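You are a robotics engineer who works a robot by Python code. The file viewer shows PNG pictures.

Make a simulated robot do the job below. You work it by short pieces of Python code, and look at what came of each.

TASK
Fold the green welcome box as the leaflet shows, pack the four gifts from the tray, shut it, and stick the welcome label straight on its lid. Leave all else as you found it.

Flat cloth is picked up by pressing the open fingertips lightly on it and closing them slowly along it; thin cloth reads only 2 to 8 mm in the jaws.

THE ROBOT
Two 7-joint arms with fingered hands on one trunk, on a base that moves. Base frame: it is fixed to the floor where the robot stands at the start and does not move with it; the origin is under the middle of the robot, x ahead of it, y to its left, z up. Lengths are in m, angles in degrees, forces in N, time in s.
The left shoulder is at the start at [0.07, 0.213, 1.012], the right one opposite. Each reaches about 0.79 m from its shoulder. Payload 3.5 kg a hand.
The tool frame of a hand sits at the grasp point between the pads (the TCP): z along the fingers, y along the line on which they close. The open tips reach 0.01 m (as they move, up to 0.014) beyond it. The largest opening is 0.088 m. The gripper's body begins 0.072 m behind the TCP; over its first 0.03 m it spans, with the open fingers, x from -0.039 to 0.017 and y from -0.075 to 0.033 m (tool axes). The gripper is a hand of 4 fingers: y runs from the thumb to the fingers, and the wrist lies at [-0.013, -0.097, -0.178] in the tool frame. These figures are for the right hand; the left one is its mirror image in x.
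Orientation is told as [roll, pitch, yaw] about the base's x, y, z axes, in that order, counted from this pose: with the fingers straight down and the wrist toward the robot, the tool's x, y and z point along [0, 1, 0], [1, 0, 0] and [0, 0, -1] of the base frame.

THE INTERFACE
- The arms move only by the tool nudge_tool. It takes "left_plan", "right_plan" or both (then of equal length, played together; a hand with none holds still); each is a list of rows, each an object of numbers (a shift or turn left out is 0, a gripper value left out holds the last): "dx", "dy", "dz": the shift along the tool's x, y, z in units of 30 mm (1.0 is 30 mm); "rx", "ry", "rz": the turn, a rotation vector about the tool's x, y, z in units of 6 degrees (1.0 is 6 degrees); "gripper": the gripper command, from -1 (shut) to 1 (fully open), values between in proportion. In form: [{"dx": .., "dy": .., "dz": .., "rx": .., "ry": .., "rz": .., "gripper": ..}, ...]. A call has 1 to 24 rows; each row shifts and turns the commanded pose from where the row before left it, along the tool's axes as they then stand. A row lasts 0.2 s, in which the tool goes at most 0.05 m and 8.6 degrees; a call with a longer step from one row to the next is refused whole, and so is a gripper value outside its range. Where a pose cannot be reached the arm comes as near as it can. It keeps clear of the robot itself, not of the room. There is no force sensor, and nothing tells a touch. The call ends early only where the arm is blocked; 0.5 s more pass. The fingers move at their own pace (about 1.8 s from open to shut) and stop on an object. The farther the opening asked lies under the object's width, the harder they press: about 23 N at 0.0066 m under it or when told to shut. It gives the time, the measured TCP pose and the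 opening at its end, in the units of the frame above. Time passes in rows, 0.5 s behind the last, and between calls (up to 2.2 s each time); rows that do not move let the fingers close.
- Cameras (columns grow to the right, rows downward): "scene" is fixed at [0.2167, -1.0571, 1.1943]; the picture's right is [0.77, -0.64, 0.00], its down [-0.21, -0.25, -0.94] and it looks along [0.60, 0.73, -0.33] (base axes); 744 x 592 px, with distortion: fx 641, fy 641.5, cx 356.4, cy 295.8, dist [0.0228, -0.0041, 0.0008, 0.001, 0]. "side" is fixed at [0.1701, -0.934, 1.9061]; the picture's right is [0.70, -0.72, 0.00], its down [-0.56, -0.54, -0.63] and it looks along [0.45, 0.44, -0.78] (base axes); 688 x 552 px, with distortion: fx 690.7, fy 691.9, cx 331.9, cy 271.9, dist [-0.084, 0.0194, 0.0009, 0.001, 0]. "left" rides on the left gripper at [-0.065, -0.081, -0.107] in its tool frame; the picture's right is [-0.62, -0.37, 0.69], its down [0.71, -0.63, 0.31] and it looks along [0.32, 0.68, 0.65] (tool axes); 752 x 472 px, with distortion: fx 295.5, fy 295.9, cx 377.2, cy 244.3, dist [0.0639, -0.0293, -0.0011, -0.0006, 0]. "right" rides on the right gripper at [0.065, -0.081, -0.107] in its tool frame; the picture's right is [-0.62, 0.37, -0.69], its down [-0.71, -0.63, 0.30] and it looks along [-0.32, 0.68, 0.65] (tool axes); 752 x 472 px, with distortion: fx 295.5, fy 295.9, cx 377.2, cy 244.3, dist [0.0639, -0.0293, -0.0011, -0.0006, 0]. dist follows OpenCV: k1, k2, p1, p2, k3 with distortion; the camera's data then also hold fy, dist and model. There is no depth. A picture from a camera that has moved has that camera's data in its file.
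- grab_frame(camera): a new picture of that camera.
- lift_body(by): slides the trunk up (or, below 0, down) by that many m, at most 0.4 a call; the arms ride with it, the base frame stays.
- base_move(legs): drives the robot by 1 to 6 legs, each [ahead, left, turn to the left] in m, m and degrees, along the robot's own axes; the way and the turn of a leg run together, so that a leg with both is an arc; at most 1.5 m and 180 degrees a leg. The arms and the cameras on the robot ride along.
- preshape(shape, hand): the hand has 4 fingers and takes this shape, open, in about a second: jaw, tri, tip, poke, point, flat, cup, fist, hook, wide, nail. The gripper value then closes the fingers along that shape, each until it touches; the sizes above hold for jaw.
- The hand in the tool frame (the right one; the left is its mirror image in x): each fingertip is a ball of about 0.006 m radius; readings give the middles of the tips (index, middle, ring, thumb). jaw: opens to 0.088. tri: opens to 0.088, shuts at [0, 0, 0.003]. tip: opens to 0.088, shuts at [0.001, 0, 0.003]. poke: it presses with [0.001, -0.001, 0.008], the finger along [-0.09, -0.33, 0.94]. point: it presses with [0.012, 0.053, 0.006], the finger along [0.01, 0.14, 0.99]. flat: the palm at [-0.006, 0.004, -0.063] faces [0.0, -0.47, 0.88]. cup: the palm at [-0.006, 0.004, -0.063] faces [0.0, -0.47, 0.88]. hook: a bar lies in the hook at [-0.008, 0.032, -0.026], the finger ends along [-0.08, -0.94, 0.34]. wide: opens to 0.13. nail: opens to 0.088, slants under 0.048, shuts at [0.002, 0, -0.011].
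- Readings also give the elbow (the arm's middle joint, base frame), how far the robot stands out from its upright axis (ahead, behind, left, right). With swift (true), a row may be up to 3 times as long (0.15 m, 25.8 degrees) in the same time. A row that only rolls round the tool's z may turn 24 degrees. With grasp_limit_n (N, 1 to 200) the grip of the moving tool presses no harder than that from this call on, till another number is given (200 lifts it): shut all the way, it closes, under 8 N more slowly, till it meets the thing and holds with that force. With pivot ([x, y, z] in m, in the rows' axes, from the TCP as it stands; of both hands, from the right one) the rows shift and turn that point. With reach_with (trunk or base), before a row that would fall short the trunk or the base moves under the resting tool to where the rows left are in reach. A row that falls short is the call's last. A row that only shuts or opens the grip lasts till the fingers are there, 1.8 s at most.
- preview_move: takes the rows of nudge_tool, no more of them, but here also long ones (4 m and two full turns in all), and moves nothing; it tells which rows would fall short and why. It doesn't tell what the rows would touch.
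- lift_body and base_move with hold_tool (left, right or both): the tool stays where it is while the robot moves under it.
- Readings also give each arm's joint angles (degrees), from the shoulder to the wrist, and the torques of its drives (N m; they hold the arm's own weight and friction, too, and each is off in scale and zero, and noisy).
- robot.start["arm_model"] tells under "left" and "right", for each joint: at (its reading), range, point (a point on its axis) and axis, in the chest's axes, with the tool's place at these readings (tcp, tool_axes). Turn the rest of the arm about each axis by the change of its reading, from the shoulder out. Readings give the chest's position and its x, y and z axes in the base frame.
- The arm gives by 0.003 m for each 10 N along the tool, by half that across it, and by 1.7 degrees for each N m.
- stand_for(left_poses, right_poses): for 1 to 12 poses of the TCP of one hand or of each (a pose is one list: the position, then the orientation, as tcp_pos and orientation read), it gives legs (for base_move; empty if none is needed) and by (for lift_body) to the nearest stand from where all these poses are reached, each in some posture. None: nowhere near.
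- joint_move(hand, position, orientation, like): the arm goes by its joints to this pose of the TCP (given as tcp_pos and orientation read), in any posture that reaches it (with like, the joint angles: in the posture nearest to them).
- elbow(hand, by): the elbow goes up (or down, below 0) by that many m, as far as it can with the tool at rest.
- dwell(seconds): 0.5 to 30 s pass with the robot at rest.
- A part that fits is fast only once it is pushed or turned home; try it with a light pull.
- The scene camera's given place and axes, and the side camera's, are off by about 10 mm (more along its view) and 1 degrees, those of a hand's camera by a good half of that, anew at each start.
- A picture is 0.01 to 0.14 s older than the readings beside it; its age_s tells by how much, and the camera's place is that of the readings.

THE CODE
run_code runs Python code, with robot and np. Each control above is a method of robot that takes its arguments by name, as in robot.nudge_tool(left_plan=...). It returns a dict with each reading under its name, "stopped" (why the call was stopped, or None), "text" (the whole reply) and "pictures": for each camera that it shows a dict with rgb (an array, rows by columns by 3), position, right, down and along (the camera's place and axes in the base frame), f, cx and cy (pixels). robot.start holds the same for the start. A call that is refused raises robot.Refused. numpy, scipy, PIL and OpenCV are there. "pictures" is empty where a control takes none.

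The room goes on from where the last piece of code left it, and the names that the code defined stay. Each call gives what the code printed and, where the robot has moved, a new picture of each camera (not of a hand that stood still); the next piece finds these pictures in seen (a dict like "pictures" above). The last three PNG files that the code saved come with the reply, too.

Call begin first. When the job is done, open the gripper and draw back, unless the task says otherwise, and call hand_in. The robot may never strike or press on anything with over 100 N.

Request:
begin()

```text
The code runs in /workdir/runs/start0.
t: 0.0
left_tcp_pos: [0.5616, 0.0227, 1.0526]
left_orientation: [0.1, 0.0, -0.1]
left_finger_gap: 0.0875
left_shape: jaw
left_fingertips: [[-0.0056, 0.0484, 0.0015], [0.0096, 0.0499, 0.0024], [0.0235, 0.0502, -0.0005], [-0.0003, -0.0503, 0.0014]]
left_joint angles: [148.8, -1.0, 50.3, 73.8, 56.4, -31.5, -13.5]
left_joint torques: [10.83, 2.22, 2.42, -5.07, -0.15, 0.45, -0.05]
left_elbow: [0.2388, 0.1847, 1.2531]
right_tcp_pos: [0.3651, -0.4286, 1.0053]
right_orientation: [0.1, 0.1, 0.0]
right_finger_gap: 0.0875
right_shape: jaw
right_fingertips: [[0.0043, 0.0486, 0.0016], [-0.0093, 0.0499, 0.0029], [-0.0238, 0.0503, -0.0003], [0.0001, -0.0504, 0.001]]
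right_joint angles: [169.8, -2.2, -66.7, 117.7, -51.2, -28.5, -26.5]
right_joint torques: [5.25, -4.76, -0.85, -4.3, -0.44, 0.37, 0.05]
right_elbow: [0.1346, -0.2293, 1.2977]
trunk travel left (down, up): [-0.575, 0.265]
robot x, y, heading: [-0.0019, -0.0015, 0.2]
stands out: [0.626, 0.265, 0.276, 0.488]
chest position: [0.0031, -0.0017, 1.0117]
chest axes: [[1.0, 0.0, -0.0024], [0.0, 1.0, 0.0011], [0.0024, -0.0011, 1.0]]
at 0 s; pictures: scene, right, left, side
```

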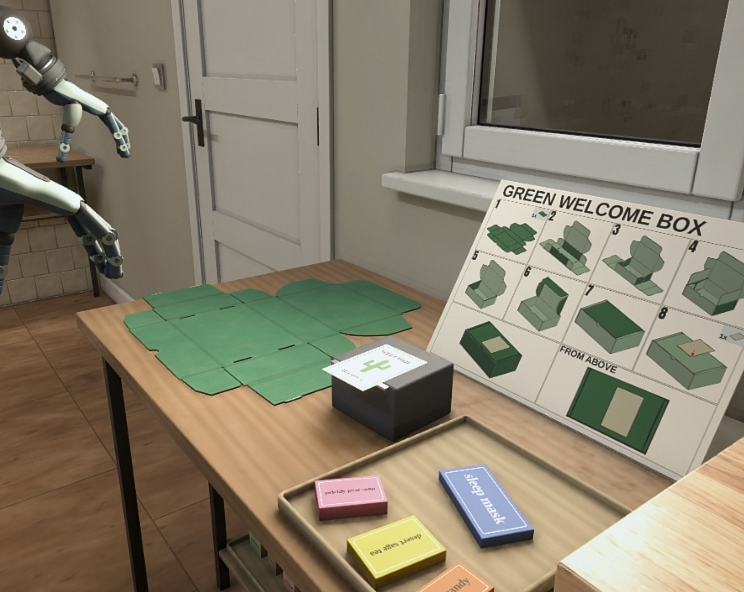

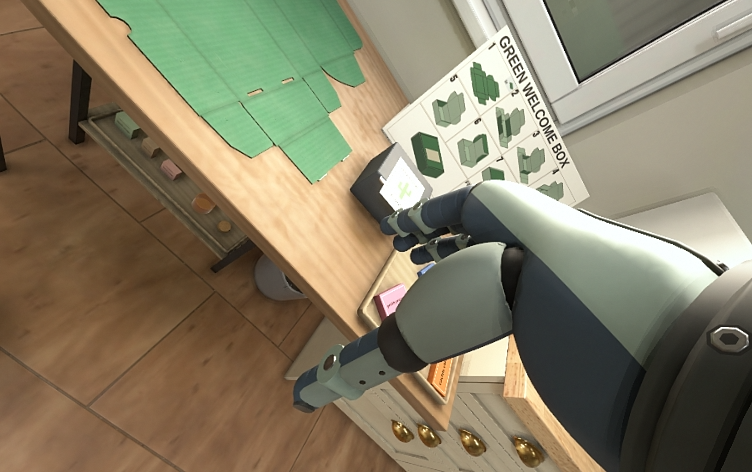

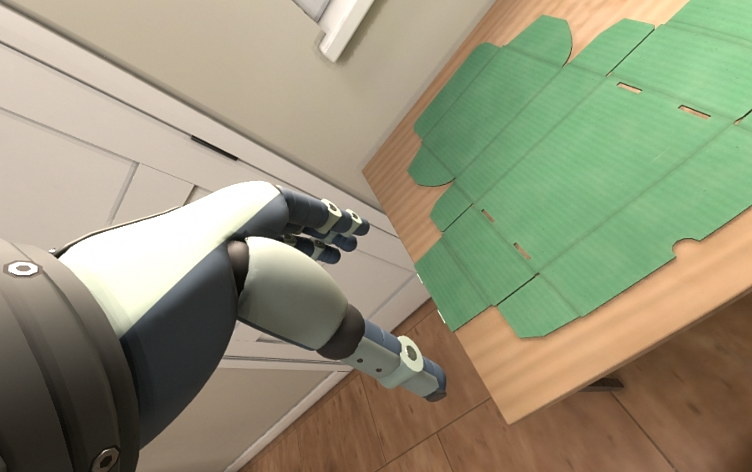

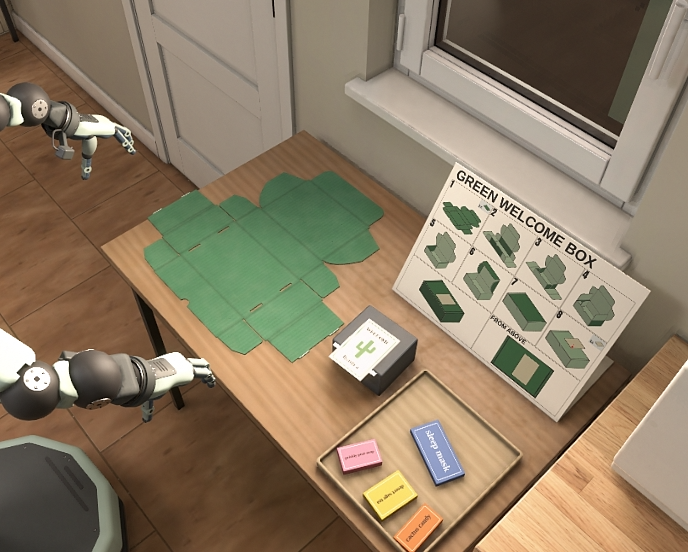

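```python
import cv2, json, os
from PIL import Image
print(robot.start.keys())
for k,v in robot.start.items():
    if k not in('pictures','text'): print(k,v)
for k,p in robot.start['pictures'].items():
    print(k,{a:b for a,b in p.items() if a!='rgb'})
    Image.fromarray(p['rgb']).save(f'start_{k}.png')
p=robot.start['pictures']['scene']['rgb']
Image.fromarray(cv2.resize(p[170:490,420:744],None,fx=4,fy=4,interpolation=cv2.INTER_CUBIC)).save('leaf.png')
print(os.listdir('.'))
```

```text
dict_keys(['stopped', 'text', 't', 'left_tcp_pos', 'left_orientation', 'left_finger_gap', 'left_shape', 'left_fingertips', 'left_joint angles', 'left_joint torques', 'left_elbow', 'right_tcp_pos', 'right_orientation', 'right_finger_gap', 'right_shape', 'right_fingertips', 'right_joint angles', 'right_joint torques', 'right_elbow', 'trunk travel left (down, up)', 'robot x, y, heading', 'stands out', 'chest position', 'chest axes', 'pictures', 'arm_model'])
stopped None
t 0.0
left_tcp_pos [0.5616, 0.0227, 1.0526]
left_orientation [0.1, 0.0, -0.1]
left_finger_gap 0.0875
left_shape jaw
left_fingertips [[-0.0056, 0.0484, 0.0015], [0.0096, 0.0499, 0.0024], [0.0235, 0.0502, -0.0005], [-0.0003, -0.0503, 0.0014]]
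left_joint angles [148.8, -1.0, 50.3, 73.8, 56.4, -31.5, -13.5]
left_joint torques [10.83, 2.22, 2.42, -5.07, -0.15, 0.45, -0.05]
left_elbow [0.2388, 0.1847, 1.2531]
right_tcp_pos [0.3651, -0.4286, 1.0053]
right_orientation [0.1, 0.1, 0.0]
right_finger_gap 0.0875
right_shape jaw
right_fingertips [[0.0043, 0.0486, 0.0016], [-0.0093, 0.0499, 0.0029], [-0.0238, 0.0503, -0.0003], [0.0001, -0.0504, 0.001]]
right_joint angles [169.8, -2.2, -66.7, 117.7, -51.2, -28.5, -26.5]
right_joint torques [5.25, -4.76, -0.85, -4.3, -0.44, 0.37, 0.05]
right_elbow [0.1346, -0.2293, 1.2977]
trunk travel left (down, up) [-0.575, 0.265]
robot x, y, heading [-0.0019, -0.0015, 0.2]
stands out [0.626, 0.265, 0.276, 0.488]
chest position [0.0031, -0.0017, 1.0117]
chest axes [[1.0, 0.0, -0.0024], [0.0, 1.0, 0.0011], [0.0024, -0.0011, 1.0]]
arm_model {'left': {'at': [148.79, -0.95, 50.29, 73.81, 56.43, -31.46, -13.45], 'range': [[-66.0, 170.0], [-23.0, 147.0], [-147.0, 147.0], [2.0, 144.0], [-84.0, 84.0], [-115.0, 115.0], [-172.0, 172.0]], 'point': [[0.0675, 0.1465, 0.0002], [0.0675, 0.214, 0.0001], [0.1132, 0.2126, 0.0759], [0.2355, 0.1871, 0.243], [0.3924, 0.0282, 0.2501], [0.4589, 0.0369, 0.2232], [0.4922, 0.0368, 0.1794]], 'axis': [[0.0, -1.0, 0.0011], [-0.8565, 0.0006, 0.5161], [-0.516, 0.0157, -0.8564], [0.6644, 0.6384, -0.3886], [0.3448, 0.1995, 0.9172], [0.1852, -0.9724, 0.1418], [-0.6049, 0.0009, 0.7963]], 'slides': [False, False, False, False, False, False, False], 'tcp': [0.5565, 0.0241, 0.0457], 'tool_axes': [[0.0, 1.0, -0.0012], [1.0, 0.0, 0.0039], [0.0039, -0.0012, -1.0]]}, 'right': {'at': [169.8, -2.19, -66.74, 117.66, -51.21, -28.47, -26.5], 'range': [[-66.0, 170.0], [-23.0, 147.0], [-147.0, 147.0], [2.0, 144.0], [-84.0, 84.0], [-115.0, 115.0], [-172.0, 172.0]], 'point': [[0.0675, -0.1443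, 0.0005], [0.0675, -0.2118, 0.0006], [0.083, -0.2083, 0.0877], [0.1305, -0.2267, 0.2899], [0.1998, -0.4223, 0.2069], [0.2628, -0.4377, 0.175], [0.2961, -0.4378, 0.1312]], 'axis': [[0.0, -1.0, 0.0011], [0.9846, -0.0002, -0.1746], [0.1745, 0.0394, 0.9839], [0.902, 0.3944, -0.1758], [-0.3379, 0.3914, -0.856], [-0.3555, -0.8951, -0.2689], [0.6049, -0.001, -0.7963]], 'slides': [False, False, False, False, False, False, False], 'tcp': [0.3604, -0.4253, -0.0025], 'tool_axes': [[0.0002, 1.0, -0.0012], [1.0, -0.0002, 0.0039], [0.0039, -0.0012, -1.0]]}}
scene {'position': array([ 0.2167, -1.0571,  1.1943]), 'right': array([ 0.7694, -0.6388,  0.    ]), 'down': array([-0.2098, -0.2527, -0.9445]), 'along': array([ 0.6034,  0.7267, -0.3284]), 'f': 641.0, 'cx': 356.4, 'cy': 295.8, 'fy': 641.5, 'dist': array([ 0.0228, -0.0041,  0.0008,  0.001 ,  0.    ]), 'model': 'radial', 'age_s': 0.09}
right {'position': array([ 0.2853, -0.3616,  1.113 ]), 'right': array([ 0.3681, -0.6204,  0.6926]), 'down': array([-0.6308, -0.7139, -0.3043]), 'along': array([ 0.6831, -0.3248, -0.6541]), 'f': 295.5, 'cx': 377.2, 'cy': 244.3, 'fy': 295.9, 'dist': array([ 0.0639, -0.0293, -0.0011, -0.0006,  0.    ]), 'model': 'radial', 'age_s': 0.032}
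left {'position': array([ 0.4792, -0.042 ,  1.1613]), 'right': array([-0.3703, -0.6184, -0.6931]), 'down': array([-0.6294,  0.7158, -0.3025]), 'along': array([ 0.6832,  0.3242, -0.6543]), 'f': 295.5, 'cx': 377.2, 'cy': 244.3, 'fy': 295.9, 'dist': array([ 0.0639, -0.0293, -0.0011, -0.0006,  0.    ]), 'model': 'radial', 'age_s': 0.047}
side {'position': array([ 0.1701, -0.934 ,  1.9061]), 'right': array([ 0.6957, -0.7183,  0.    ]), 'down': array([-0.5591, -0.5415, -0.6278]), 'along': array([ 0.451 ,  0.4368, -0.7784]), 'f': 690.7, 'cx': 331.9, 'cy': 271.9, 'fy': 691.9, 'dist': array([-0.084 ,  0.0194,  0.0009,  0.001 ,  0.    ]), 'model': 'radial', 'age_s': 0.091}
['start_scene.png', 'start_side.png', 'now.json', '.link', 'leaf.png', '.new', '.mark', '.shown', 'start_right.png', 'printed.txt', 'start_left.png', 'pics']
at 0 s; pictures: start_left.png, start_side.png, leaf.png
```

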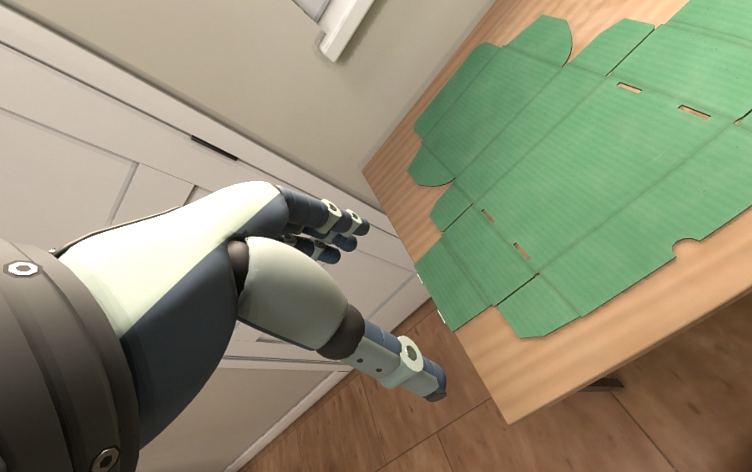

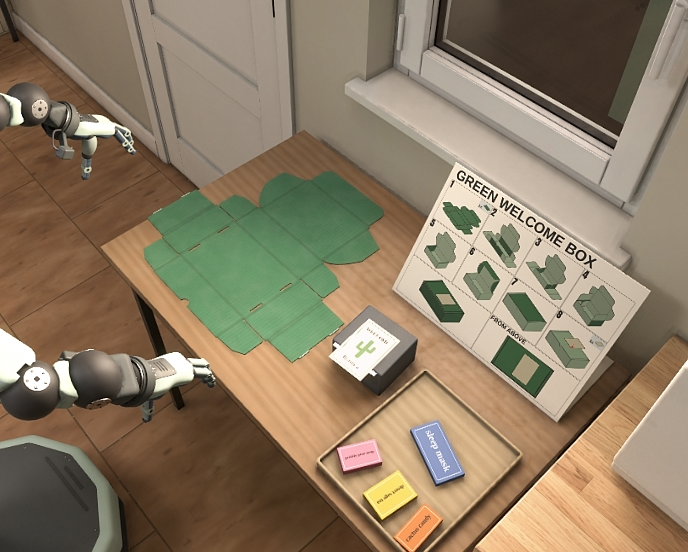

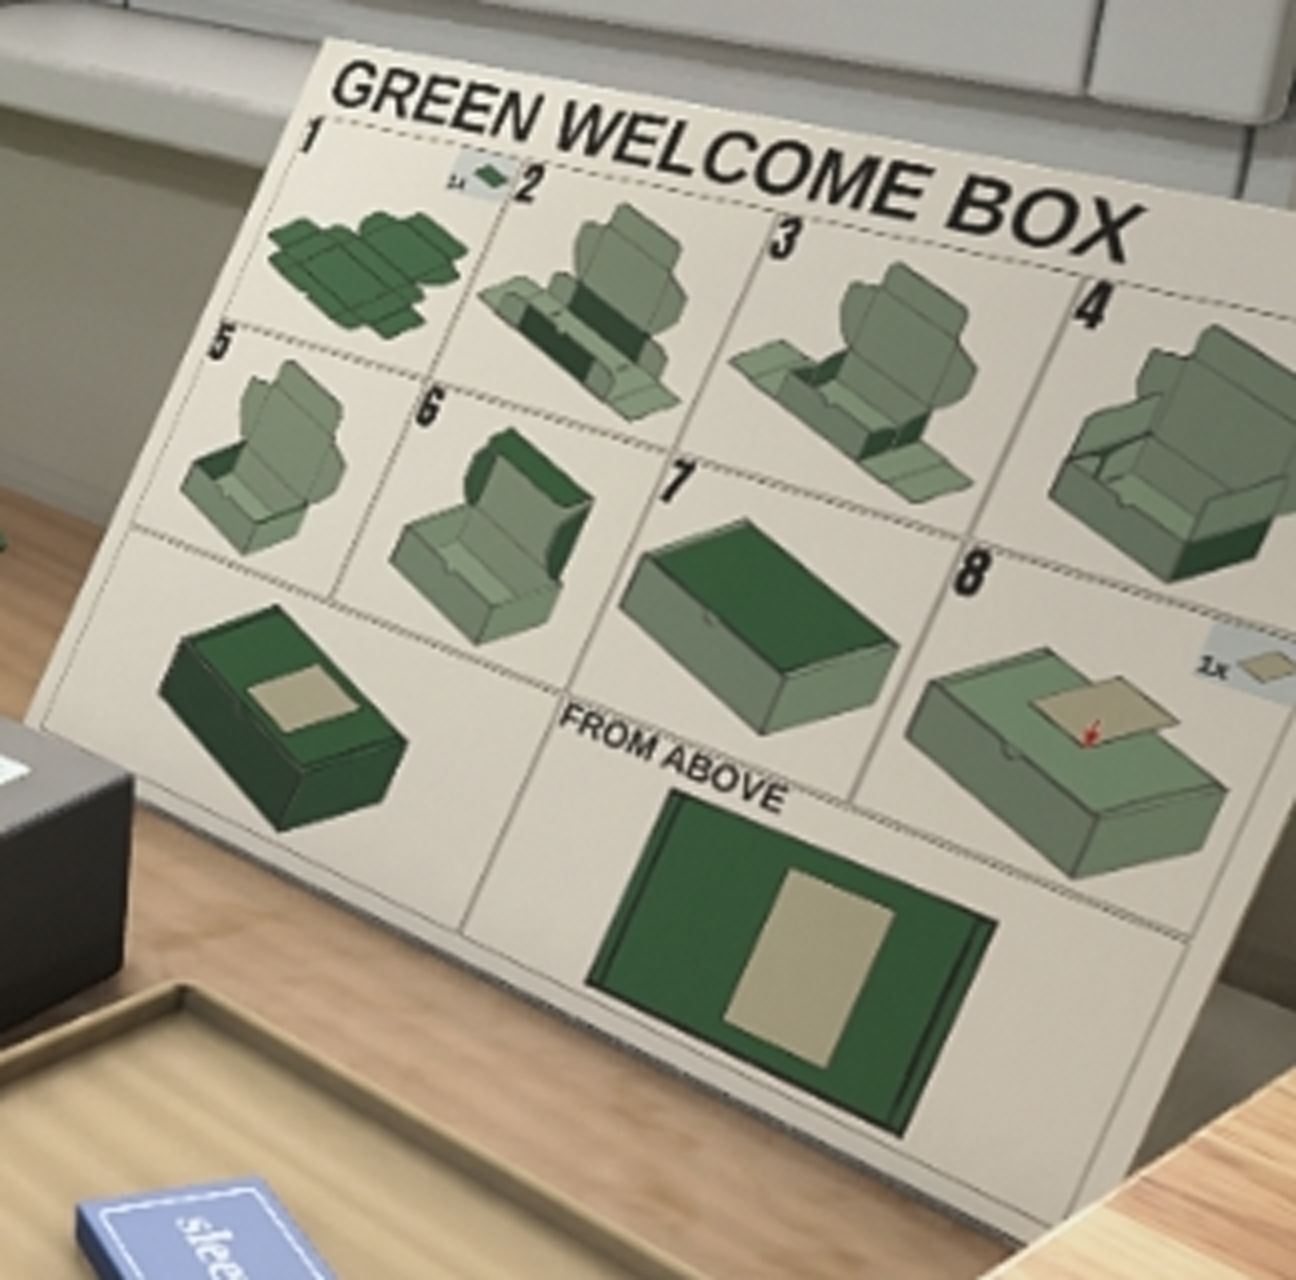

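```python
import numpy as np, cv2
from PIL import Image
from scipy.spatial.transform import Rotation as Rot
from scipy.optimize import least_squares
np.set_printoptions(precision=4,suppress=True,linewidth=160)
def Kof(p): return np.array([[p['f'],0,p['cx']],[0,p.get('fy',p['f']),p['cy']],[0,0,1.]])
def Rof(p):
    R=np.array([p['right'],p['down'],p['along']],float)
    u,s,vt=np.linalg.svd(R); return u@vt
def proj(p,X):
    X=np.atleast_2d(np.array(X,float)); c=(X-np.array(p['position']))@Rof(p).T
    x=c[:,0]/c[:,2]; y=c[:,1]/c[:,2]; k1,k2,p1,p2,k3=p['dist']; r2=x*x+y*y
    d=1+k1*r2+k2*r2*r2+k3*r2**3
    xd=x*d+2*p1*x*y+p2*(r2+2*x*x); yd=y*d+p1*(r2+2*y*y)+2*p2*x*y
    o=np.stack([p['f']*xd+p['cx'],p['fy']*yd+p['cy']],1)
    o[(c[:,2]<=0.005)|(r2>3.2)]=-1e4
    return o
def ray(p,uv):
    uv=np.array(uv,float).reshape(-1,1,2)
    n=cv2.undistortPointsIter(uv,Kof(p),np.array(p['dist'],float),None,None,(3,100,1e-9)).reshape(-1,2)
    d=np.c_[n,np.ones(len(n))]@Rof(p)
    return d/np.linalg.norm(d,axis=1,keepdims=True)
def onz(p,uv,z):
    d=ray(p,uv); o=np.array(p['position']); return o+d*((z-o[2])/d[:,2])[:,None]
def onplane(p,uv,P0,n):
    d=ray(p,uv); o=np.array(p['position']); n=np.array(n,float); return o+d*(((np.array(P0)-o)@n)/(d@n))[:,None]
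def tri(obs):
    A=np.zeros((3,3));b=np.zeros(3);L=[]
    for p,uv in obs:
        d=ray(p,uv)[0];M=np.eye(3)-np.outer(d,d);A+=M;b+=M@p['position'];L.append((M,p['position']))
    X=np.linalg.solve(A,b);return X,[round(float(np.linalg.norm(M@(X-o))),4) for M,o in L]
def ortho(p,z,x0,x1,y0,y1,res=0.001,grid=0.05):
    xs=np.arange(x1,x0,-res);ys=np.arange(y1,y0,-res)
    Xg,Yg=np.meshgrid(xs,ys,indexing='ij')
    uv=proj(p,np.c_[Xg.ravel(),Yg.ravel(),np.full(Xg.size,z)]).reshape(*Xg.shape,2).astype(np.float32)
    im=cv2.remap(p['rgb'],uv[...,0],uv[...,1],cv2.INTER_CUBIC)
    if grid:
        for x in np.arange(np.ceil(x0/grid)*grid,x1,grid):
            r=int(round((x1-x)/res)); cv2.line(im,(0,r),(12,r),(255,0,0),1); cv2.putText(im,f'{x:.2f}',(14,r+4),0,0.4,(255,0,0),1)
            for y in np.arange(np.ceil(y0/grid)*grid,y1,grid):
                c=int(round((y1-y)/res)); cv2.drawMarker(im,(c,r),(255,0,0),cv2.MARKER_CROSS,5,1)
        for y in np.arange(np.ceil(y0/grid)*grid,y1,grid):
            c=int(round((y1-y)/res)); cv2.putText(im,f'{y:.2f}',(c-18,12),0,0.4,(255,0,0),1)
    return im
def save(im,n): Image.fromarray(np.ascontiguousarray(im)).save(n)
def crop(p,u0,v0,u1,v1,s=3,ticks=20):
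    rgb=p['rgb'] if isinstance(p,dict) else p
    im=cv2.resize(rgb[v0:v1,u0:u1],None,fx=s,fy=s,interpolation=cv2.INTER_CUBIC)
    if ticks:
        for u in range(int(np.ceil(u0/ticks))*ticks,u1,ticks):
            c=int((u-u0+.5)*s); cv2.line(im,(c,0),(c,6),(255,255,0),1); cv2.putText(im,str(u),(c-12,18),0,0.38,(255,255,0),1)
        for v in range(int(np.ceil(v0/ticks))*ticks,v1,ticks):
            c=int((v-v0+.5)*s); cv2.line(im,(0,c),(6,c),(255,255,0),1); cv2.putText(im,str(v),(8,c+4),0,0.38,(255,255,0),1)
    return im
S0=robot.start['pictures']
sc,sd,lf,rt=S0['scene'],S0['side'],S0['left'],S0['right']
print('near-left corner',tri([(sc,(77,313)),(sd,(101,246)),(lf,(508,424))]))
print('far-left corner',tri([(sc,(340,259)),(sd,(304,131)),(lf,(362,171))]))
print('blank corner',tri([(sc,(274,405)),(sd,(291,362)),(rt,(313,183))]))
print('blank corner',tri([(sc,(211,395)),(sd,(245,354)),(rt,(251,158))]))
```

```text
near-left corner (array([0.528 , 0.12  , 0.7752]), [0.0019, 0.0039, 0.0027])
far-left corner (array([1.1108, 0.0838, 0.7701]), [0.0115, 0.0076, 0.0099])
blank corner (array([ 0.6239, -0.3865,  0.7653]), [0.0032, 0.0078, 0.0059])
blank corner (array([ 0.5708, -0.309 ,  0.7659]), [0.0033, 0.0062, 0.0044])
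at 0 s; pictures: none, as the robot has not moved
```

```python
save(ortho(sd,0.77,0.45,1.2,-1.0,0.2,0.001),'o_side.png')
save(ortho(lf,0.77,0.45,1.2,-0.5,0.2,0.0008),'o_left.png')
save(ortho(rt,0.77,0.45,1.2,-0.7,0.2,0.001),'o_right.png')
```

```text
at 0 s; pictures: o_side.png, o_left.png, o_right.png
```

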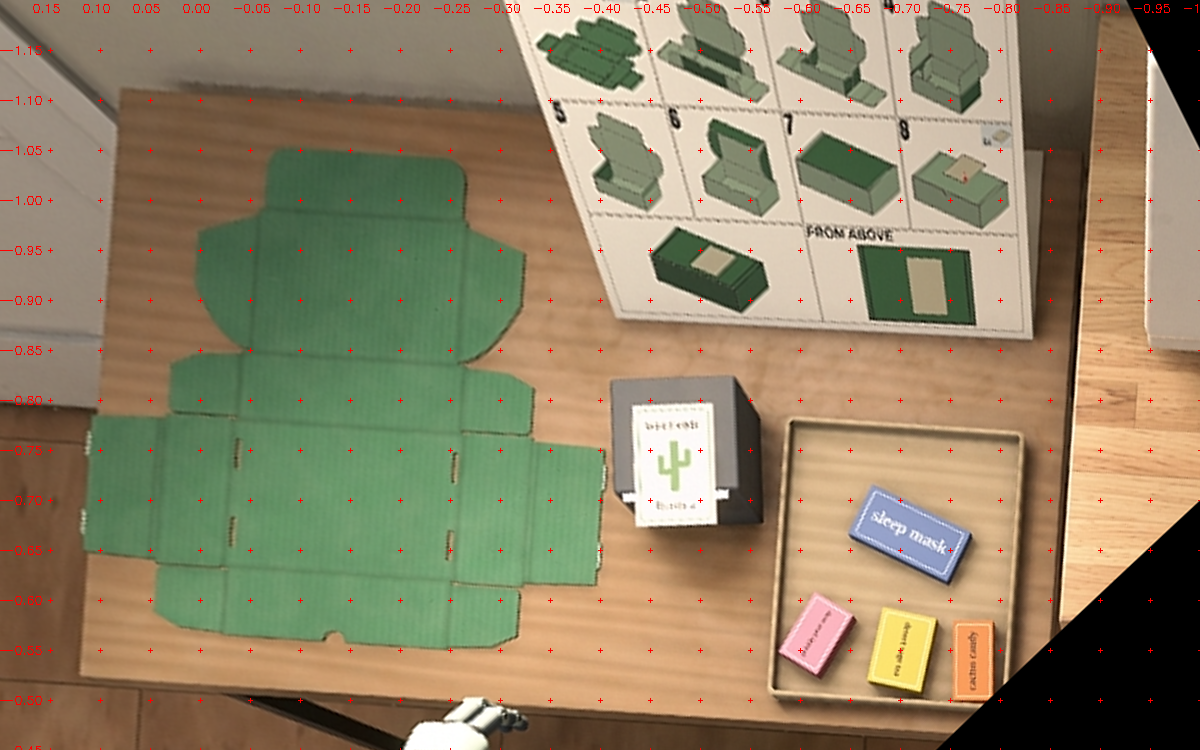

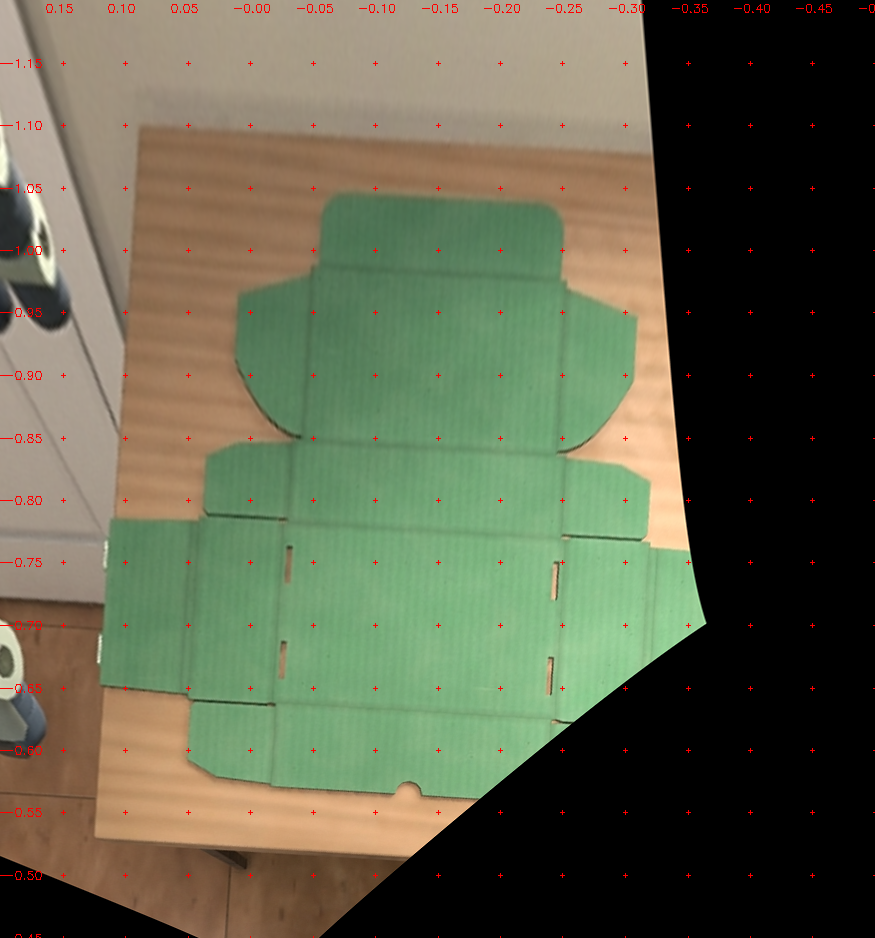

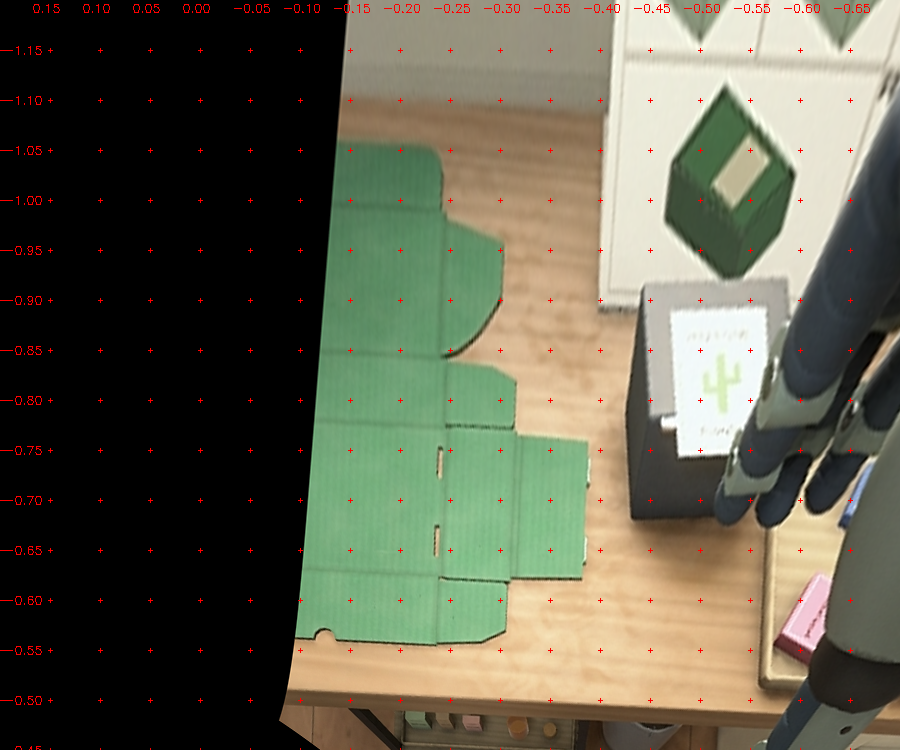

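```python
R0=np.array([[0,1,0],[1,0,0],[0,0,-1.]]).T
def RofO(o): return Rot.from_euler('xyz',o,degrees=True).as_matrix()@R0
def OofR(R): return Rot.from_matrix(R@R0.T).as_euler('xyz',degrees=True)
ST={'r':robot.start}
LOG=[]
def upd(r):
    ST['r']=r; LOG.append({k:v for k,v in r.items() if k not in('pictures','text')}); return r
def meas(h):
    r=ST['r']; return np.array(r[h+'_tcp_pos'],float),RofO(r[h+'_orientation'])
def show(hs=('left','right')):
    r=ST['r']
    for h in hs: print(h,r[h+'_tcp_pos'],r[h+'_orientation'],'gap',r[h+'_finger_gap'],r[h+'_shape'],'q',r[h+'_joint angles'],'elb',r[h+'_elbow'])
    print('t',r['t'],'stopped',r['stopped'],'base',r['robot x, y, heading'],'chest',r['chest position'])
r=upd(robot.nudge_tool(right_plan=[{'dz':-1.0},{'dz':-1.0}]))
print(r['text']); print(r['pictures'].keys())
```

```text
t: 1.6
left_tcp_pos: [0.5618, 0.0229, 1.0522]
left_orientation: [0.1, 0.0, -0.1]
left_finger_gap: 0.0875
left_shape: jaw
left_fingertips: [[-0.0056, 0.0484, 0.0015], [0.0096, 0.0499, 0.0024], [0.0235, 0.0502, -0.0005], [-0.0003, -0.0503, 0.0014]]
left_joint angles: [148.8, -1.1, 50.2, 73.6, 56.5, -31.6, -13.6]
left_joint torques: [11.05, 2.28, 2.28, -4.96, -0.15, 0.42, -0.06]
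left_elbow: [0.2401, 0.1832, 1.2527]
right_tcp_pos: [0.3645, -0.4267, 1.068]
right_orientation: [0.1, 0.1, -0.1]
right_finger_gap: 0.0875
right_shape: jaw
right_fingertips: [[0.0043, 0.0486, 0.0016], [-0.0093, 0.0499, 0.0029], [-0.0238, 0.0503, -0.0003], [0.0001, -0.0504, 0.001]]
right_joint angles: [169.9, -4.7, -71.5, 107.2, -62.4, -36.5, -14.4]
right_joint torques: [5.69, -4.37, -1.2, -4.48, -0.34, 0.29, 0.0]
right_elbow: [0.1323, -0.2165, 1.3024]
right joints allow a turn about the tool's z of: [30.0, -30.0]
trunk travel left (down, up): [-0.575, 0.265]
robot x, y, heading: [-0.0019, -0.0015, 0.2]
stands out: [0.626, 0.265, 0.276, 0.483]
chest position: [0.0032, -0.0016, 1.0112]
chest axes: [[1.0, 0.0, -0.0026], [0.0, 1.0, 0.001], [0.0026, -0.001, 1.0]]
dict_keys([])
at 2 s; pictures: scene, right, side
```

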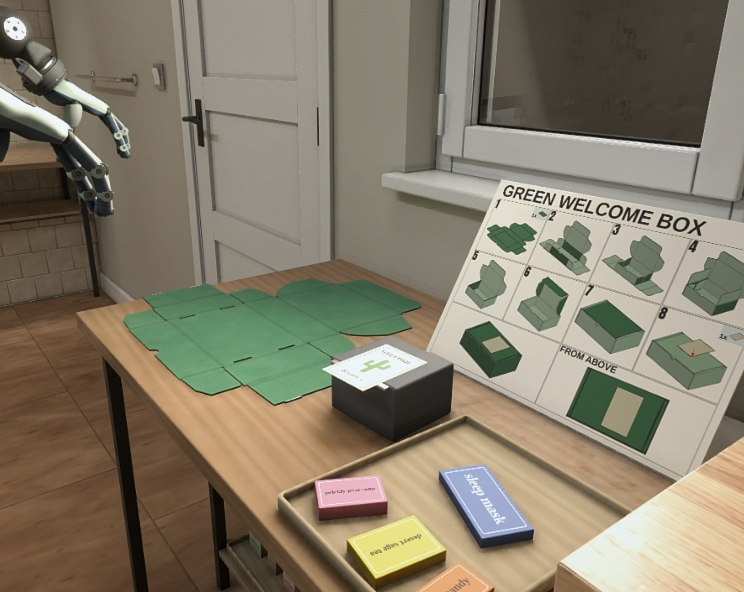

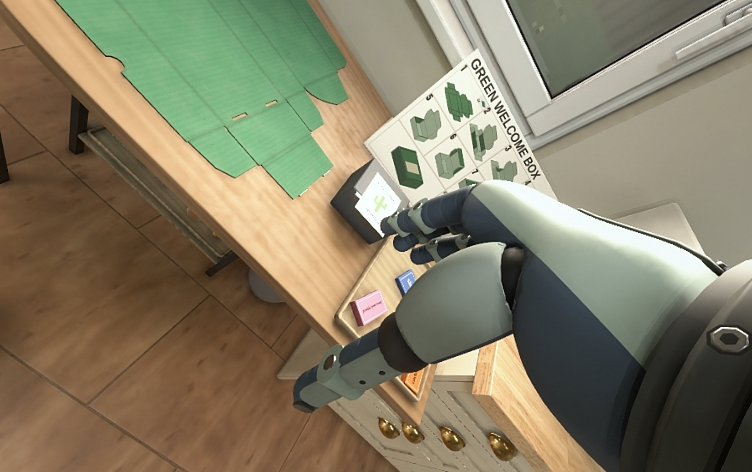

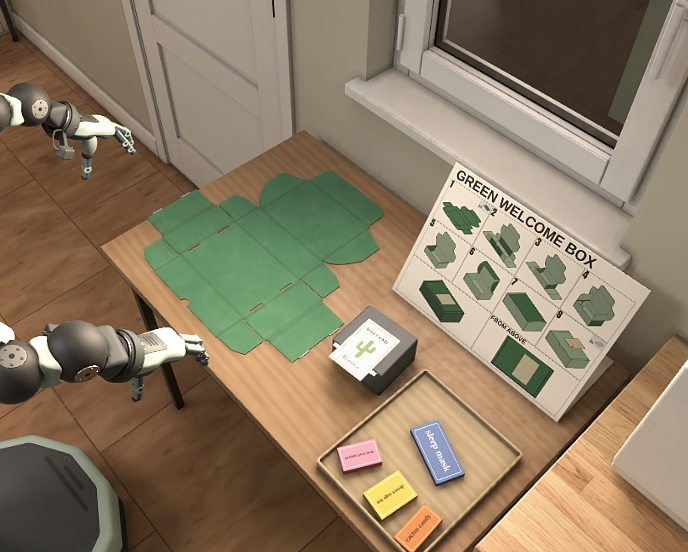

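```python
AM=robot.start['arm_model']
def fk(h,q,full=False):
    m=AM[h]; T=np.eye(4); pts=[];axs=[]
    for i in range(7):
        a=np.array(m['axis'][i]);a/=np.linalg.norm(a);p=np.array(m['point'][i])
        pts.append(T[:3,:3]@p+T[:3,3]);axs.append(T[:3,:3]@a)
        Ri=Rot.from_rotvec(a*np.radians(q[i]-m['at'][i])).as_matrix();Ti=np.eye(4);Ti[:3,:3]=Ri;Ti[:3,3]=p-Ri@p;T=T@Ti
    P=T[:3,:3]@np.array(m['tcp'])+T[:3,3];R=T[:3,:3]@np.array(m['tool_axes']).T
    return (P,R,np.array(pts),np.array(axs)) if full else (P,R)
def chest(r=None):
    r=r or ST['r']; return np.array(r['chest position']),np.array(r['chest axes']).T
def fkw(h,q=None,r=None):
    r=r or ST['r']
    if q is None:q=r[h+'_joint angles']
    c,C=chest(r);P,R,pts,axs=fk(h,q,True);return C@P+c,C@R,pts@C.T+c,axs@C.T
CMD={}
def sync(h=None):
    for k in ([h] if h else ['left','right']): CMD[k]=meas(k)
sync()
def mkrows(h,seq,start=None):
    p,R=start or CMD[h];rows=[]
    for (p1,R1,g) in seq:
        d=R.T@(np.array(p1)-p)/0.03;w=Rot.from_matrix(R.T@R1).as_rotvec(degrees=True)/6
        row=dict(zip(['dx','dy','dz','rx','ry','rz'],map(float,np.r_[d,w])))
        if g is not None: row['gripper']=float(g)
        rows.append(row);p,R=np.array(p1,float),R1
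    return rows
def asR(o): 
    o=np.array(o,float); return o if o.shape==(3,3) else RofO(o)
def interp(a,b,n):
    (p0,Ra),(p1,Rb)=a,b;w=Rot.from_matrix(Ra.T@Rb).as_rotvec()
    return [(p0+(p1-p0)*k/n,Ra@Rot.from_rotvec(w*k/n).as_matrix()) for k in range(1,n+1)]
def build(L,Rr,v,w):
    ways={k:x for k,x in(('left',L),('right',Rr)) if x is not None}
    ways={k:(x if isinstance(x,list) else [x]) for k,x in ways.items()}
    N=max(len(x) for x in ways.values());cur={k:CMD[k] for k in ways};seq={k:[] for k in ways}
    for i in range(N):
        tg={};gs={};n=1
        for k,x in ways.items():
            wp=x[min(i,len(x)-1)]
            p=cur[k][0] if wp[0] is None else np.array(wp[0],float)
            R=cur[k][1] if len(wp)<2 or wp[1] is None else asR(wp[1])
            gs[k]=wp[2] if len(wp)>2 else None;tg[k]=(p,R)
            n=max(n,int(np.ceil(np.linalg.norm(p-cur[k][0])/v-1e-6)),int(np.ceil(np.degrees(Rot.from_matrix(cur[k][1].T@R).magnitude())/w-1e-6)))
        for k in ways:
            seq[k]+=[(p,R,gs[k]) for p,R in interp(cur[k],tg[k],n)];cur[k]=tg[k]
    return seq
def err(h):
    p,R=meas(h);return (p-CMD[h][0]),Rot.from_matrix(R@CMD[h][1].T).as_rotvec(degrees=True)
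def mv(L=None,R=None,v=0.03,w=7,quiet=False,**kw):
    seq=build(L,R,v,w);n=len(next(iter(seq.values())))
    for i in range(0,n,24):
        a={k+'_plan':mkrows(k,s[i:i+24]) for k,s in seq.items()}
        r=upd(robot.nudge_tool(**a,**kw))
        for k,s in seq.items(): CMD[k]=s[min(i+23,n-1)][:2]
        extra=[l for l in r['text'].split('\n') if not any(l.startswith(x) for x in('t:','left_','right_','trunk travel','robot x','stands out','chest ','left joints allow','right joints allow'))]
        if extra and any(extra): print('  NOTE',extra)
        bad=r['stopped'] or any(np.linalg.norm(err(k)[0])>0.02 or np.linalg.norm(err(k)[1])>6 for k in seq)
        if bad:
            print('  STOP',r['stopped'],{k:err(k) for k in seq})
            for k in seq: sync(k)
            raise RuntimeError('move fell short')
    if not quiet:
        for k in seq:
            e=err(k);print(k,r[k+'_tcp_pos'],r[k+'_orientation'],'gap',r[k+'_finger_gap'],'err mm',np.round(e[0]*1000,1),'deg',np.round(e[1],1))
    return r
def prev(L=None,R=None,v=0.15,w=25):
    seq=build(L,R,v,w);a={k+'_plan':mkrows(k,s[:24]) for k,s in seq.items()}
    return robot.preview_move(**a)
def grab(c):
    r=robot.grab_frame(camera=c);return r['pictures'][c]
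r=upd(robot.lift_body(by=0.12));sync();show()
print(prev(L=((0.62,0.05,1.0),(0,0,0)),R=((0.62,-0.35,1.0),(0,0,0)))['text'])
for h in('left','right'): print(fkw(h)[0],meas(h)[0])
```

```text
left [0.5619, 0.0212, 1.1743] [0.1, 0.0, -0.1] gap 0.0875 jaw q [148.9, -1.1, 50.1, 73.6, 56.3, -31.8, -13.5] elb [0.237, 0.1834, 1.3761]
right [0.3644, -0.428, 1.1869] [0.1, 0.2, 0.0] gap 0.0875 jaw q [169.9, -4.6, -71.6, 107.2, -62.5, -36.5, -14.6] elb [0.1331, -0.2183, 1.4212]
t 3.7 stopped None base [-0.0019, -0.0015, 0.2] chest [0.0037, -0.0006, 1.1317]
every row is in reach
left fingertips at the last pose, as now bent (base frame): [[0.668, 0.047, 0.999], [0.669, 0.061, 0.998], [0.668, 0.075, 1.001], [0.569, 0.051, 1.0]]
right fingertips at the last pose, as now bent (base frame): [[0.669, -0.344, 1.0], [0.67, -0.358, 0.999], [0.67, -0.372, 1.002], [0.57, -0.349, 1.001]]
[0.5603 0.0232 1.1768] [0.5619 0.0212 1.1743]
[ 0.3622 -0.4254  1.1899] [ 0.3644 -0.428   1.1869]
at 4 s; pictures: scene, right, left, side
```

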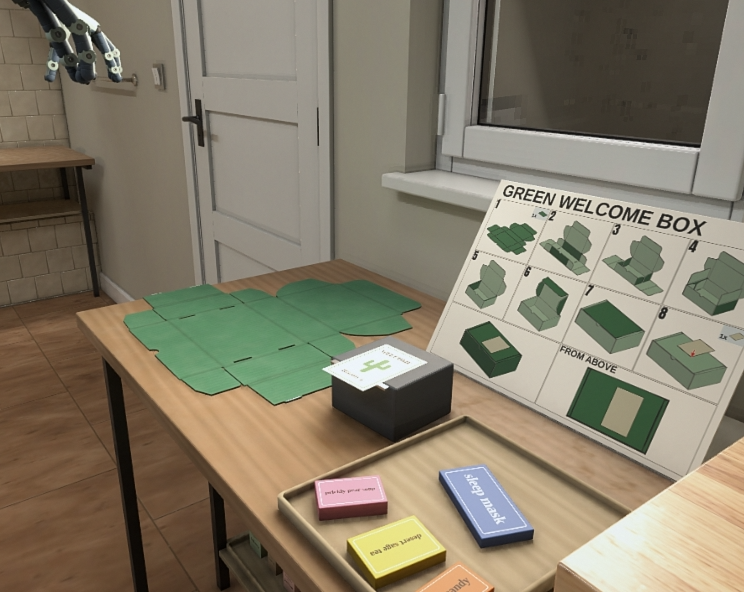

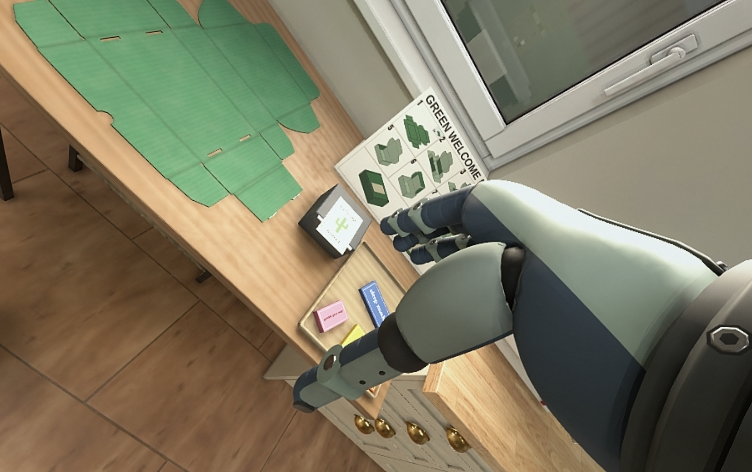

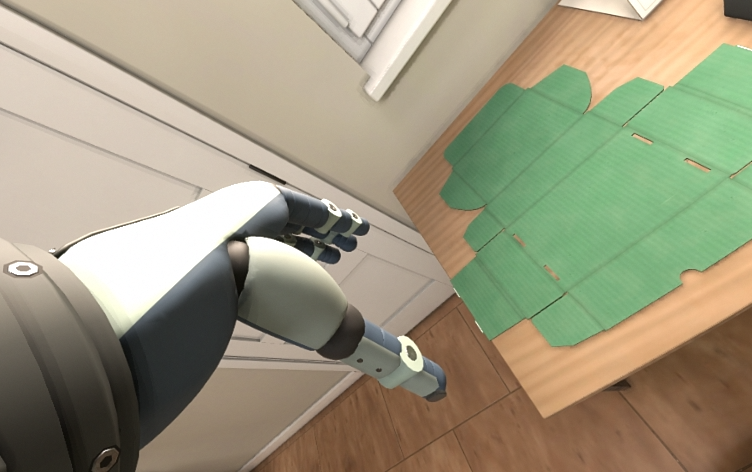

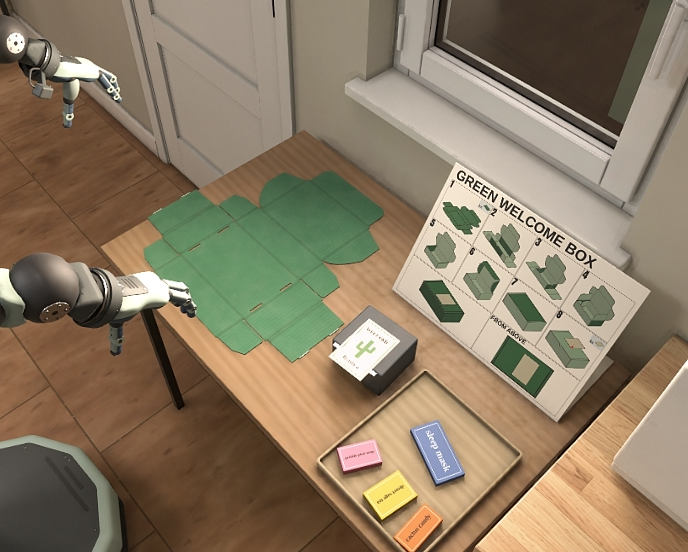

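```python
r=upd(robot.base_move(legs=[[0.13,-0.10,-3.0]]));sync();show();print(r['stands out'])
CAL=[]
def snap(h):
    r=robot.grab_frame(camera=h);p=r['pictures'][h]
    p['tcp']=meas(h);p['hand']=h;p['cmd']=CMD[h];p['keys']=list(r.keys())
    return p
mv(L=((0.62,0.05,1.02),(0,0,-3)),R=((0.60,-0.33,1.02),(0,0,-3)))
CAL+= [snap('left'),snap('right')]
print(CAL[0]['keys'])
for p in CAL:
    P,R=p['tcp'];print(R.T@(p['position']-P),Rof(p)@R)
show()
```

```text
left [0.6899, -0.112, 1.1746] [0.1, 0.1, -3.1] gap 0.0875 jaw q [148.9, -1.0, 50.1, 73.8, 56.4, -31.7, -13.5] elb [0.3746, 0.0671, 1.3718]
right [0.4677, -0.5487, 1.1885] [0.1, 0.1, -3.1] gap 0.0875 jaw q [170.0, -4.7, -71.6, 107.3, -62.5, -36.6, -14.5] elb [0.2448, -0.3243, 1.4198]
t 5.7 stopped None base [0.1234, -0.1052, -3.0] chest [0.1305, -0.1054, 1.1318]
[0.626, 0.265, 0.276, 0.484]
  NOTE ["right hand out of reach, approached as far as the arm can: row 6 (row 6: the arm would meet the robot's body; short by 0.028 m and 0.0 degrees)"]
  STOP None {'left': (array([ 0.0299, -0.0716,  0.0717]), array([ 0.1052,  0.0945, -0.1001])), 'right': (array([-0.0711, -0.1176,  0.0909]), array([ 0.1052,  0.0945, -0.1001]))}
Traceback (most recent call last):
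  File "code6", line 8, in <module>
    mv(L=((0.62,0.05,1.02),(0,0,-3)),R=((0.60,-0.33,1.02),(0,0,-3)))
    ~~^^^^^^^^^^^^^^^^^^^^^^^^^^^^^^^^^^^^^^^^^^^^^^^^^^^^^^^^^^^^^^
  File "code5", line 63, in mv
    raise RuntimeError('move fell short')
RuntimeError: move fell short
at 8 s; pictures: scene, right, left, side
```

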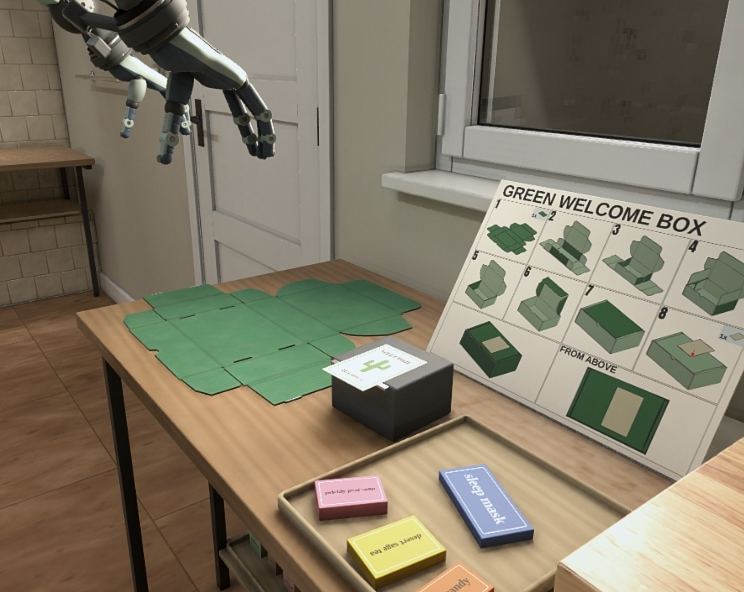

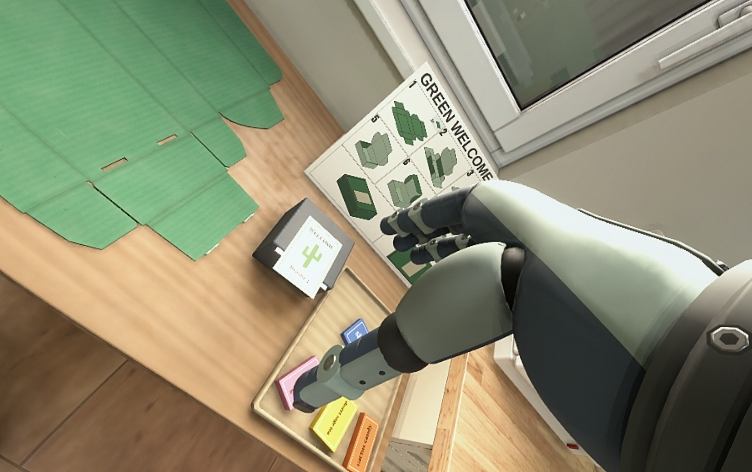

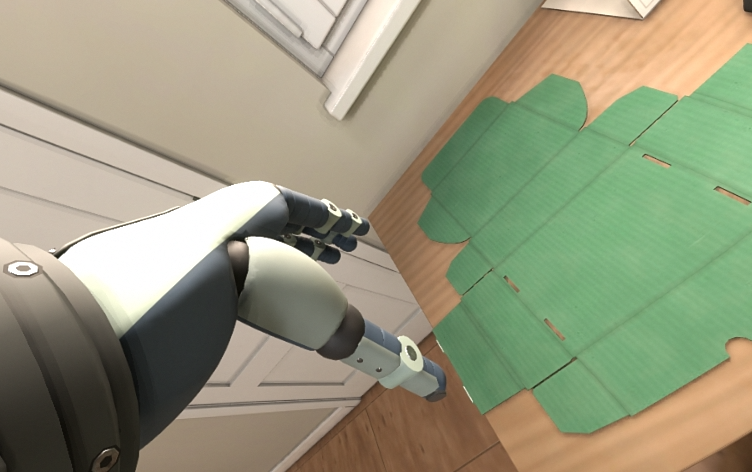

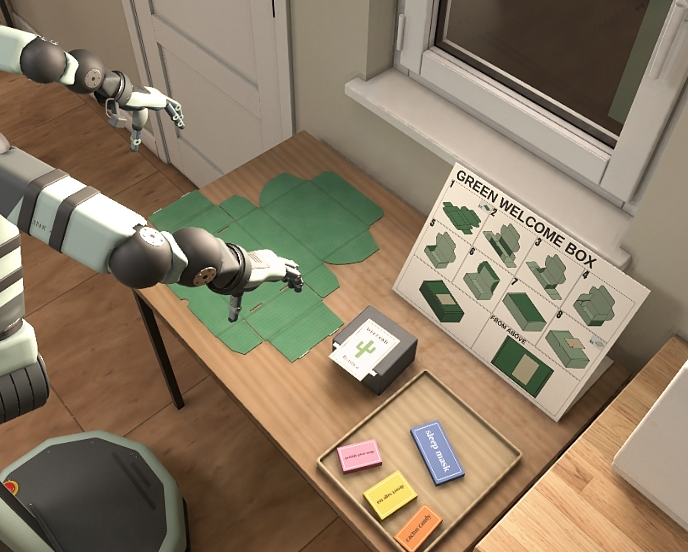

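```python
show()
def ik(h,P,R,q0,r=None,wreg=1e-4,iters=80):
    c,C=chest(r);Pc=C.T@(np.array(P)-c);Rc=C.T@asR(R);lim=np.array(AM[h]['range']);q=np.clip(np.array(q0,float),lim[:,0],lim[:,1])
    for it in range(iters):
        p,Rq,pts,axs=fk(h,q,True);e=np.r_[Pc-p,0.3*Rot.from_matrix(Rc@Rq.T).as_rotvec()]
        if np.linalg.norm(e)<2e-4: return q,True
        J=np.vstack([np.cross(axs,p-pts).T,0.3*axs.T])
        for _ in range(3):
            dq=J.T@np.linalg.solve(J@J.T+wreg*np.eye(6),e)
            blk=((q<=lim[:,0]+1e-6)&(dq<0))|((q>=lim[:,1]-1e-6)&(dq>0))
            if not blk.any():break
            J[:,blk]=0
        dq=np.degrees(dq);m=np.abs(dq).max()
        if m>20:dq*=20/m
        q=np.clip(q+dq,lim[:,0],lim[:,1])
    return q,False
def family(h,P,R,n=40,r=None):
    lim=np.array(AM[h]['range']);out=[];rng=np.random.default_rng(0)
    for i in range(n):
        q,ok=ik(h,P,R,rng.uniform(lim[:,0],lim[:,1]),r)
        if ok: out.append((min((q-lim[:,0]).min(),(lim[:,1]-q).min()),q,fkw(h,q,r)[2][3]))
    out.sort(key=lambda x:-x[0]);return out
for P in[(0.60,-0.33,1.02),(0.70,-0.2,0.79)]:
    print(P)
    for m,q,e in family('right',P,(0,0,-3))[:14]: print(round(m),np.round(q),e)
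```

```text
left [0.6499, -0.0216, 1.0917] [0.1, 0.1, -3.1] gap 0.0875 jaw q [150.6, 19.2, 49.0, 107.0, 52.8, -12.3, -6.3] elb [0.3701, 0.173, 1.3717]
right [0.5289, -0.4476, 1.1109] [0.1, 0.1, -3.1] gap 0.0875 jaw q [162.0, -19.7, -58.8, 123.9, -57.3, -17.6, -10.2] elb [0.2933, -0.2468, 1.3984]
t 8.1 stopped None base [0.1234, -0.1051, -3.0] chest [0.1297, -0.1047, 1.1316]
(0.6, -0.33, 1.02)
21 [142.  43.  52. 123.  61.   5. -15.] [ 0.3321 -0.512   1.3039]
7 [163.  13.  11. 125.  16.  -2.  -4.] [ 0.2952 -0.3845  1.3998]
5 [161. -18. -17. 124. -24.  -1.   6.] [ 0.3078 -0.2405  1.3903]
4 [ -30.  143. -140.  123.   51.    3.  -13.] [ 0.3193 -0.4906  1.3342]
1 [118.  49.  85. 121.  83.  11. -19.] [ 0.3641 -0.5348  1.2313]
1 [160. -22. -21. 124. -29.  -1.   7.] [ 0.3124 -0.2239  1.3823]
1 [118.  49.  86. 120.  83.  11. -19.] [ 0.3649 -0.535   1.2295]
1 [160. -22. -21. 124. -29.  -1.   7.] [ 0.3125 -0.2235  1.3821]
0 [160. -23. -21. 124. -30.  -1.   8.] [ 0.3129 -0.2224  1.3815]
0 [117.  49.  87. 120.  84.  11. -19.] [ 0.3655 -0.5351  1.2282]
0 [160. -23. -21. 124. -30.  -1.   8.] [ 0.313  -0.222   1.3812]
0 [159. -23. -21. 124. -30.  -1.   8.] [ 0.3132 -0.2214  1.3809]
0 [117.  49.  87. 120.  84.  11. -19.] [ 0.3658 -0.5351  1.2275]
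0 [-63. 131. -93. 120.  84.  11. -20.] [ 0.3659 -0.5351  1.2272]
(0.7, -0.2, 0.79)
35 [ 97.  12.  55.  85.  46.  25. -19.] [ 0.4765 -0.3744  1.1518]
35 [ 98.  12.  54.  85.  45.  25. -18.] [ 0.4767 -0.3721  1.1548]
27 [ 81.  20.  82.  82.  57.  38. -36.] [ 0.4647 -0.408   1.0841]
24 [ 74.  21.  94.  81.  60.  44. -44.] [ 0.4564 -0.4131  1.0551]
23 [108.   0.  33.  87.  32.  17.  -2.] [ 0.4747 -0.3209  1.1983]
22 [ 65.  21. 108.  81.  62.  52. -54.] [ 0.4436 -0.4128  1.0189]
10 [ 47.  15. 137.  82.  58.  69. -81.] [ 0.407  -0.3911  0.948 ]
10 [113. -13.  14.  88.  17.  11.  13.] [ 0.4623 -0.2588  1.2197]
0 [115. -23.   3.  89.   7.  10.  23.] [ 0.4497 -0.2172  1.2198]
0 [115. -23.   3.  89.   7.  10.  23.] [ 0.4496 -0.2172  1.2198]
0 [115. -23.   3.  89.   7.  10.  23.] [ 0.4496 -0.2172  1.2198]
at 8 s; pictures: none, as the robot has not moved
```

```python
def jm(h,P,o,like=None):
    o=OofR(asR(o))
    kw={} if like is None else {'like':[float(x) for x in like]}
    r=upd(robot.joint_move(hand=h,position=[float(x) for x in P],orientation=[float(x) for x in o],**kw))
    CMD[h]=(np.array(P,float),RofO(o));print(h,'jm err',err(h),r['stopped'],r[h+'_joint angles'])
    if np.linalg.norm(err(h)[0])>0.01: sync(h)
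    return r
jm('right',(0.62,-0.36,0.98),(0,0,-3),[130,35,55,115,55,10,-15])
mv(L=((0.62,0.05,0.98),(0,0,-3)))
CAL+= [snap('left'),snap('right')]
print(CAL[0]['keys'])
for p in CAL:
    P,R=p['tcp'];print(R.T@(p['position']-P),Rof(p)@R)
show()
```

```text
right jm err (array([-0.0009, -0.001 ,  0.    ]), array([ 0.0945, -0.1052, -0.0999])) None [137.2, 46.9, 47.9, 119.5, 55.8, 10.2, -23.1]
left [0.6207, 0.0491, 0.9791] [0.1, 0.1, -3.1] gap 0.0875 err mm [ 0.7 -0.9 -0.9] deg [ 0.1  0.1 -0.1]
['stopped', 'text', 'taken', 'pictures']
[-0.0638 -0.081  -0.1074] [[-0.6197 -0.3687  0.6928]
 [ 0.7144 -0.6304  0.3036]
 [ 0.3248  0.6831  0.6541]]
[ 0.0667 -0.0802 -0.1064] [[-0.6204  0.3688 -0.6922]
 [-0.7144 -0.6299  0.3047]
 [-0.3236  0.6835  0.6543]]
left [0.6207, 0.0491, 0.9791] [0.1, 0.1, -3.1] gap 0.0875 jaw q [144.3, 32.5, 39.7, 125.2, 48.0, 9.2, -7.6] elb [0.385, 0.239, 1.3298]
right [0.619, -0.3606, 0.9799] [0.0, -0.1, -3.0] gap 0.0875 jaw q [137.3, 46.8, 47.8, 119.5, 55.8, 10.1, -23.1] elb [0.3401, -0.5276, 1.2768]
t 13.0 stopped None base [0.1234, -0.1051, -3.0] chest [0.1311, -0.1042, 1.131]
at 13 s; pictures: scene, right, left, side
```

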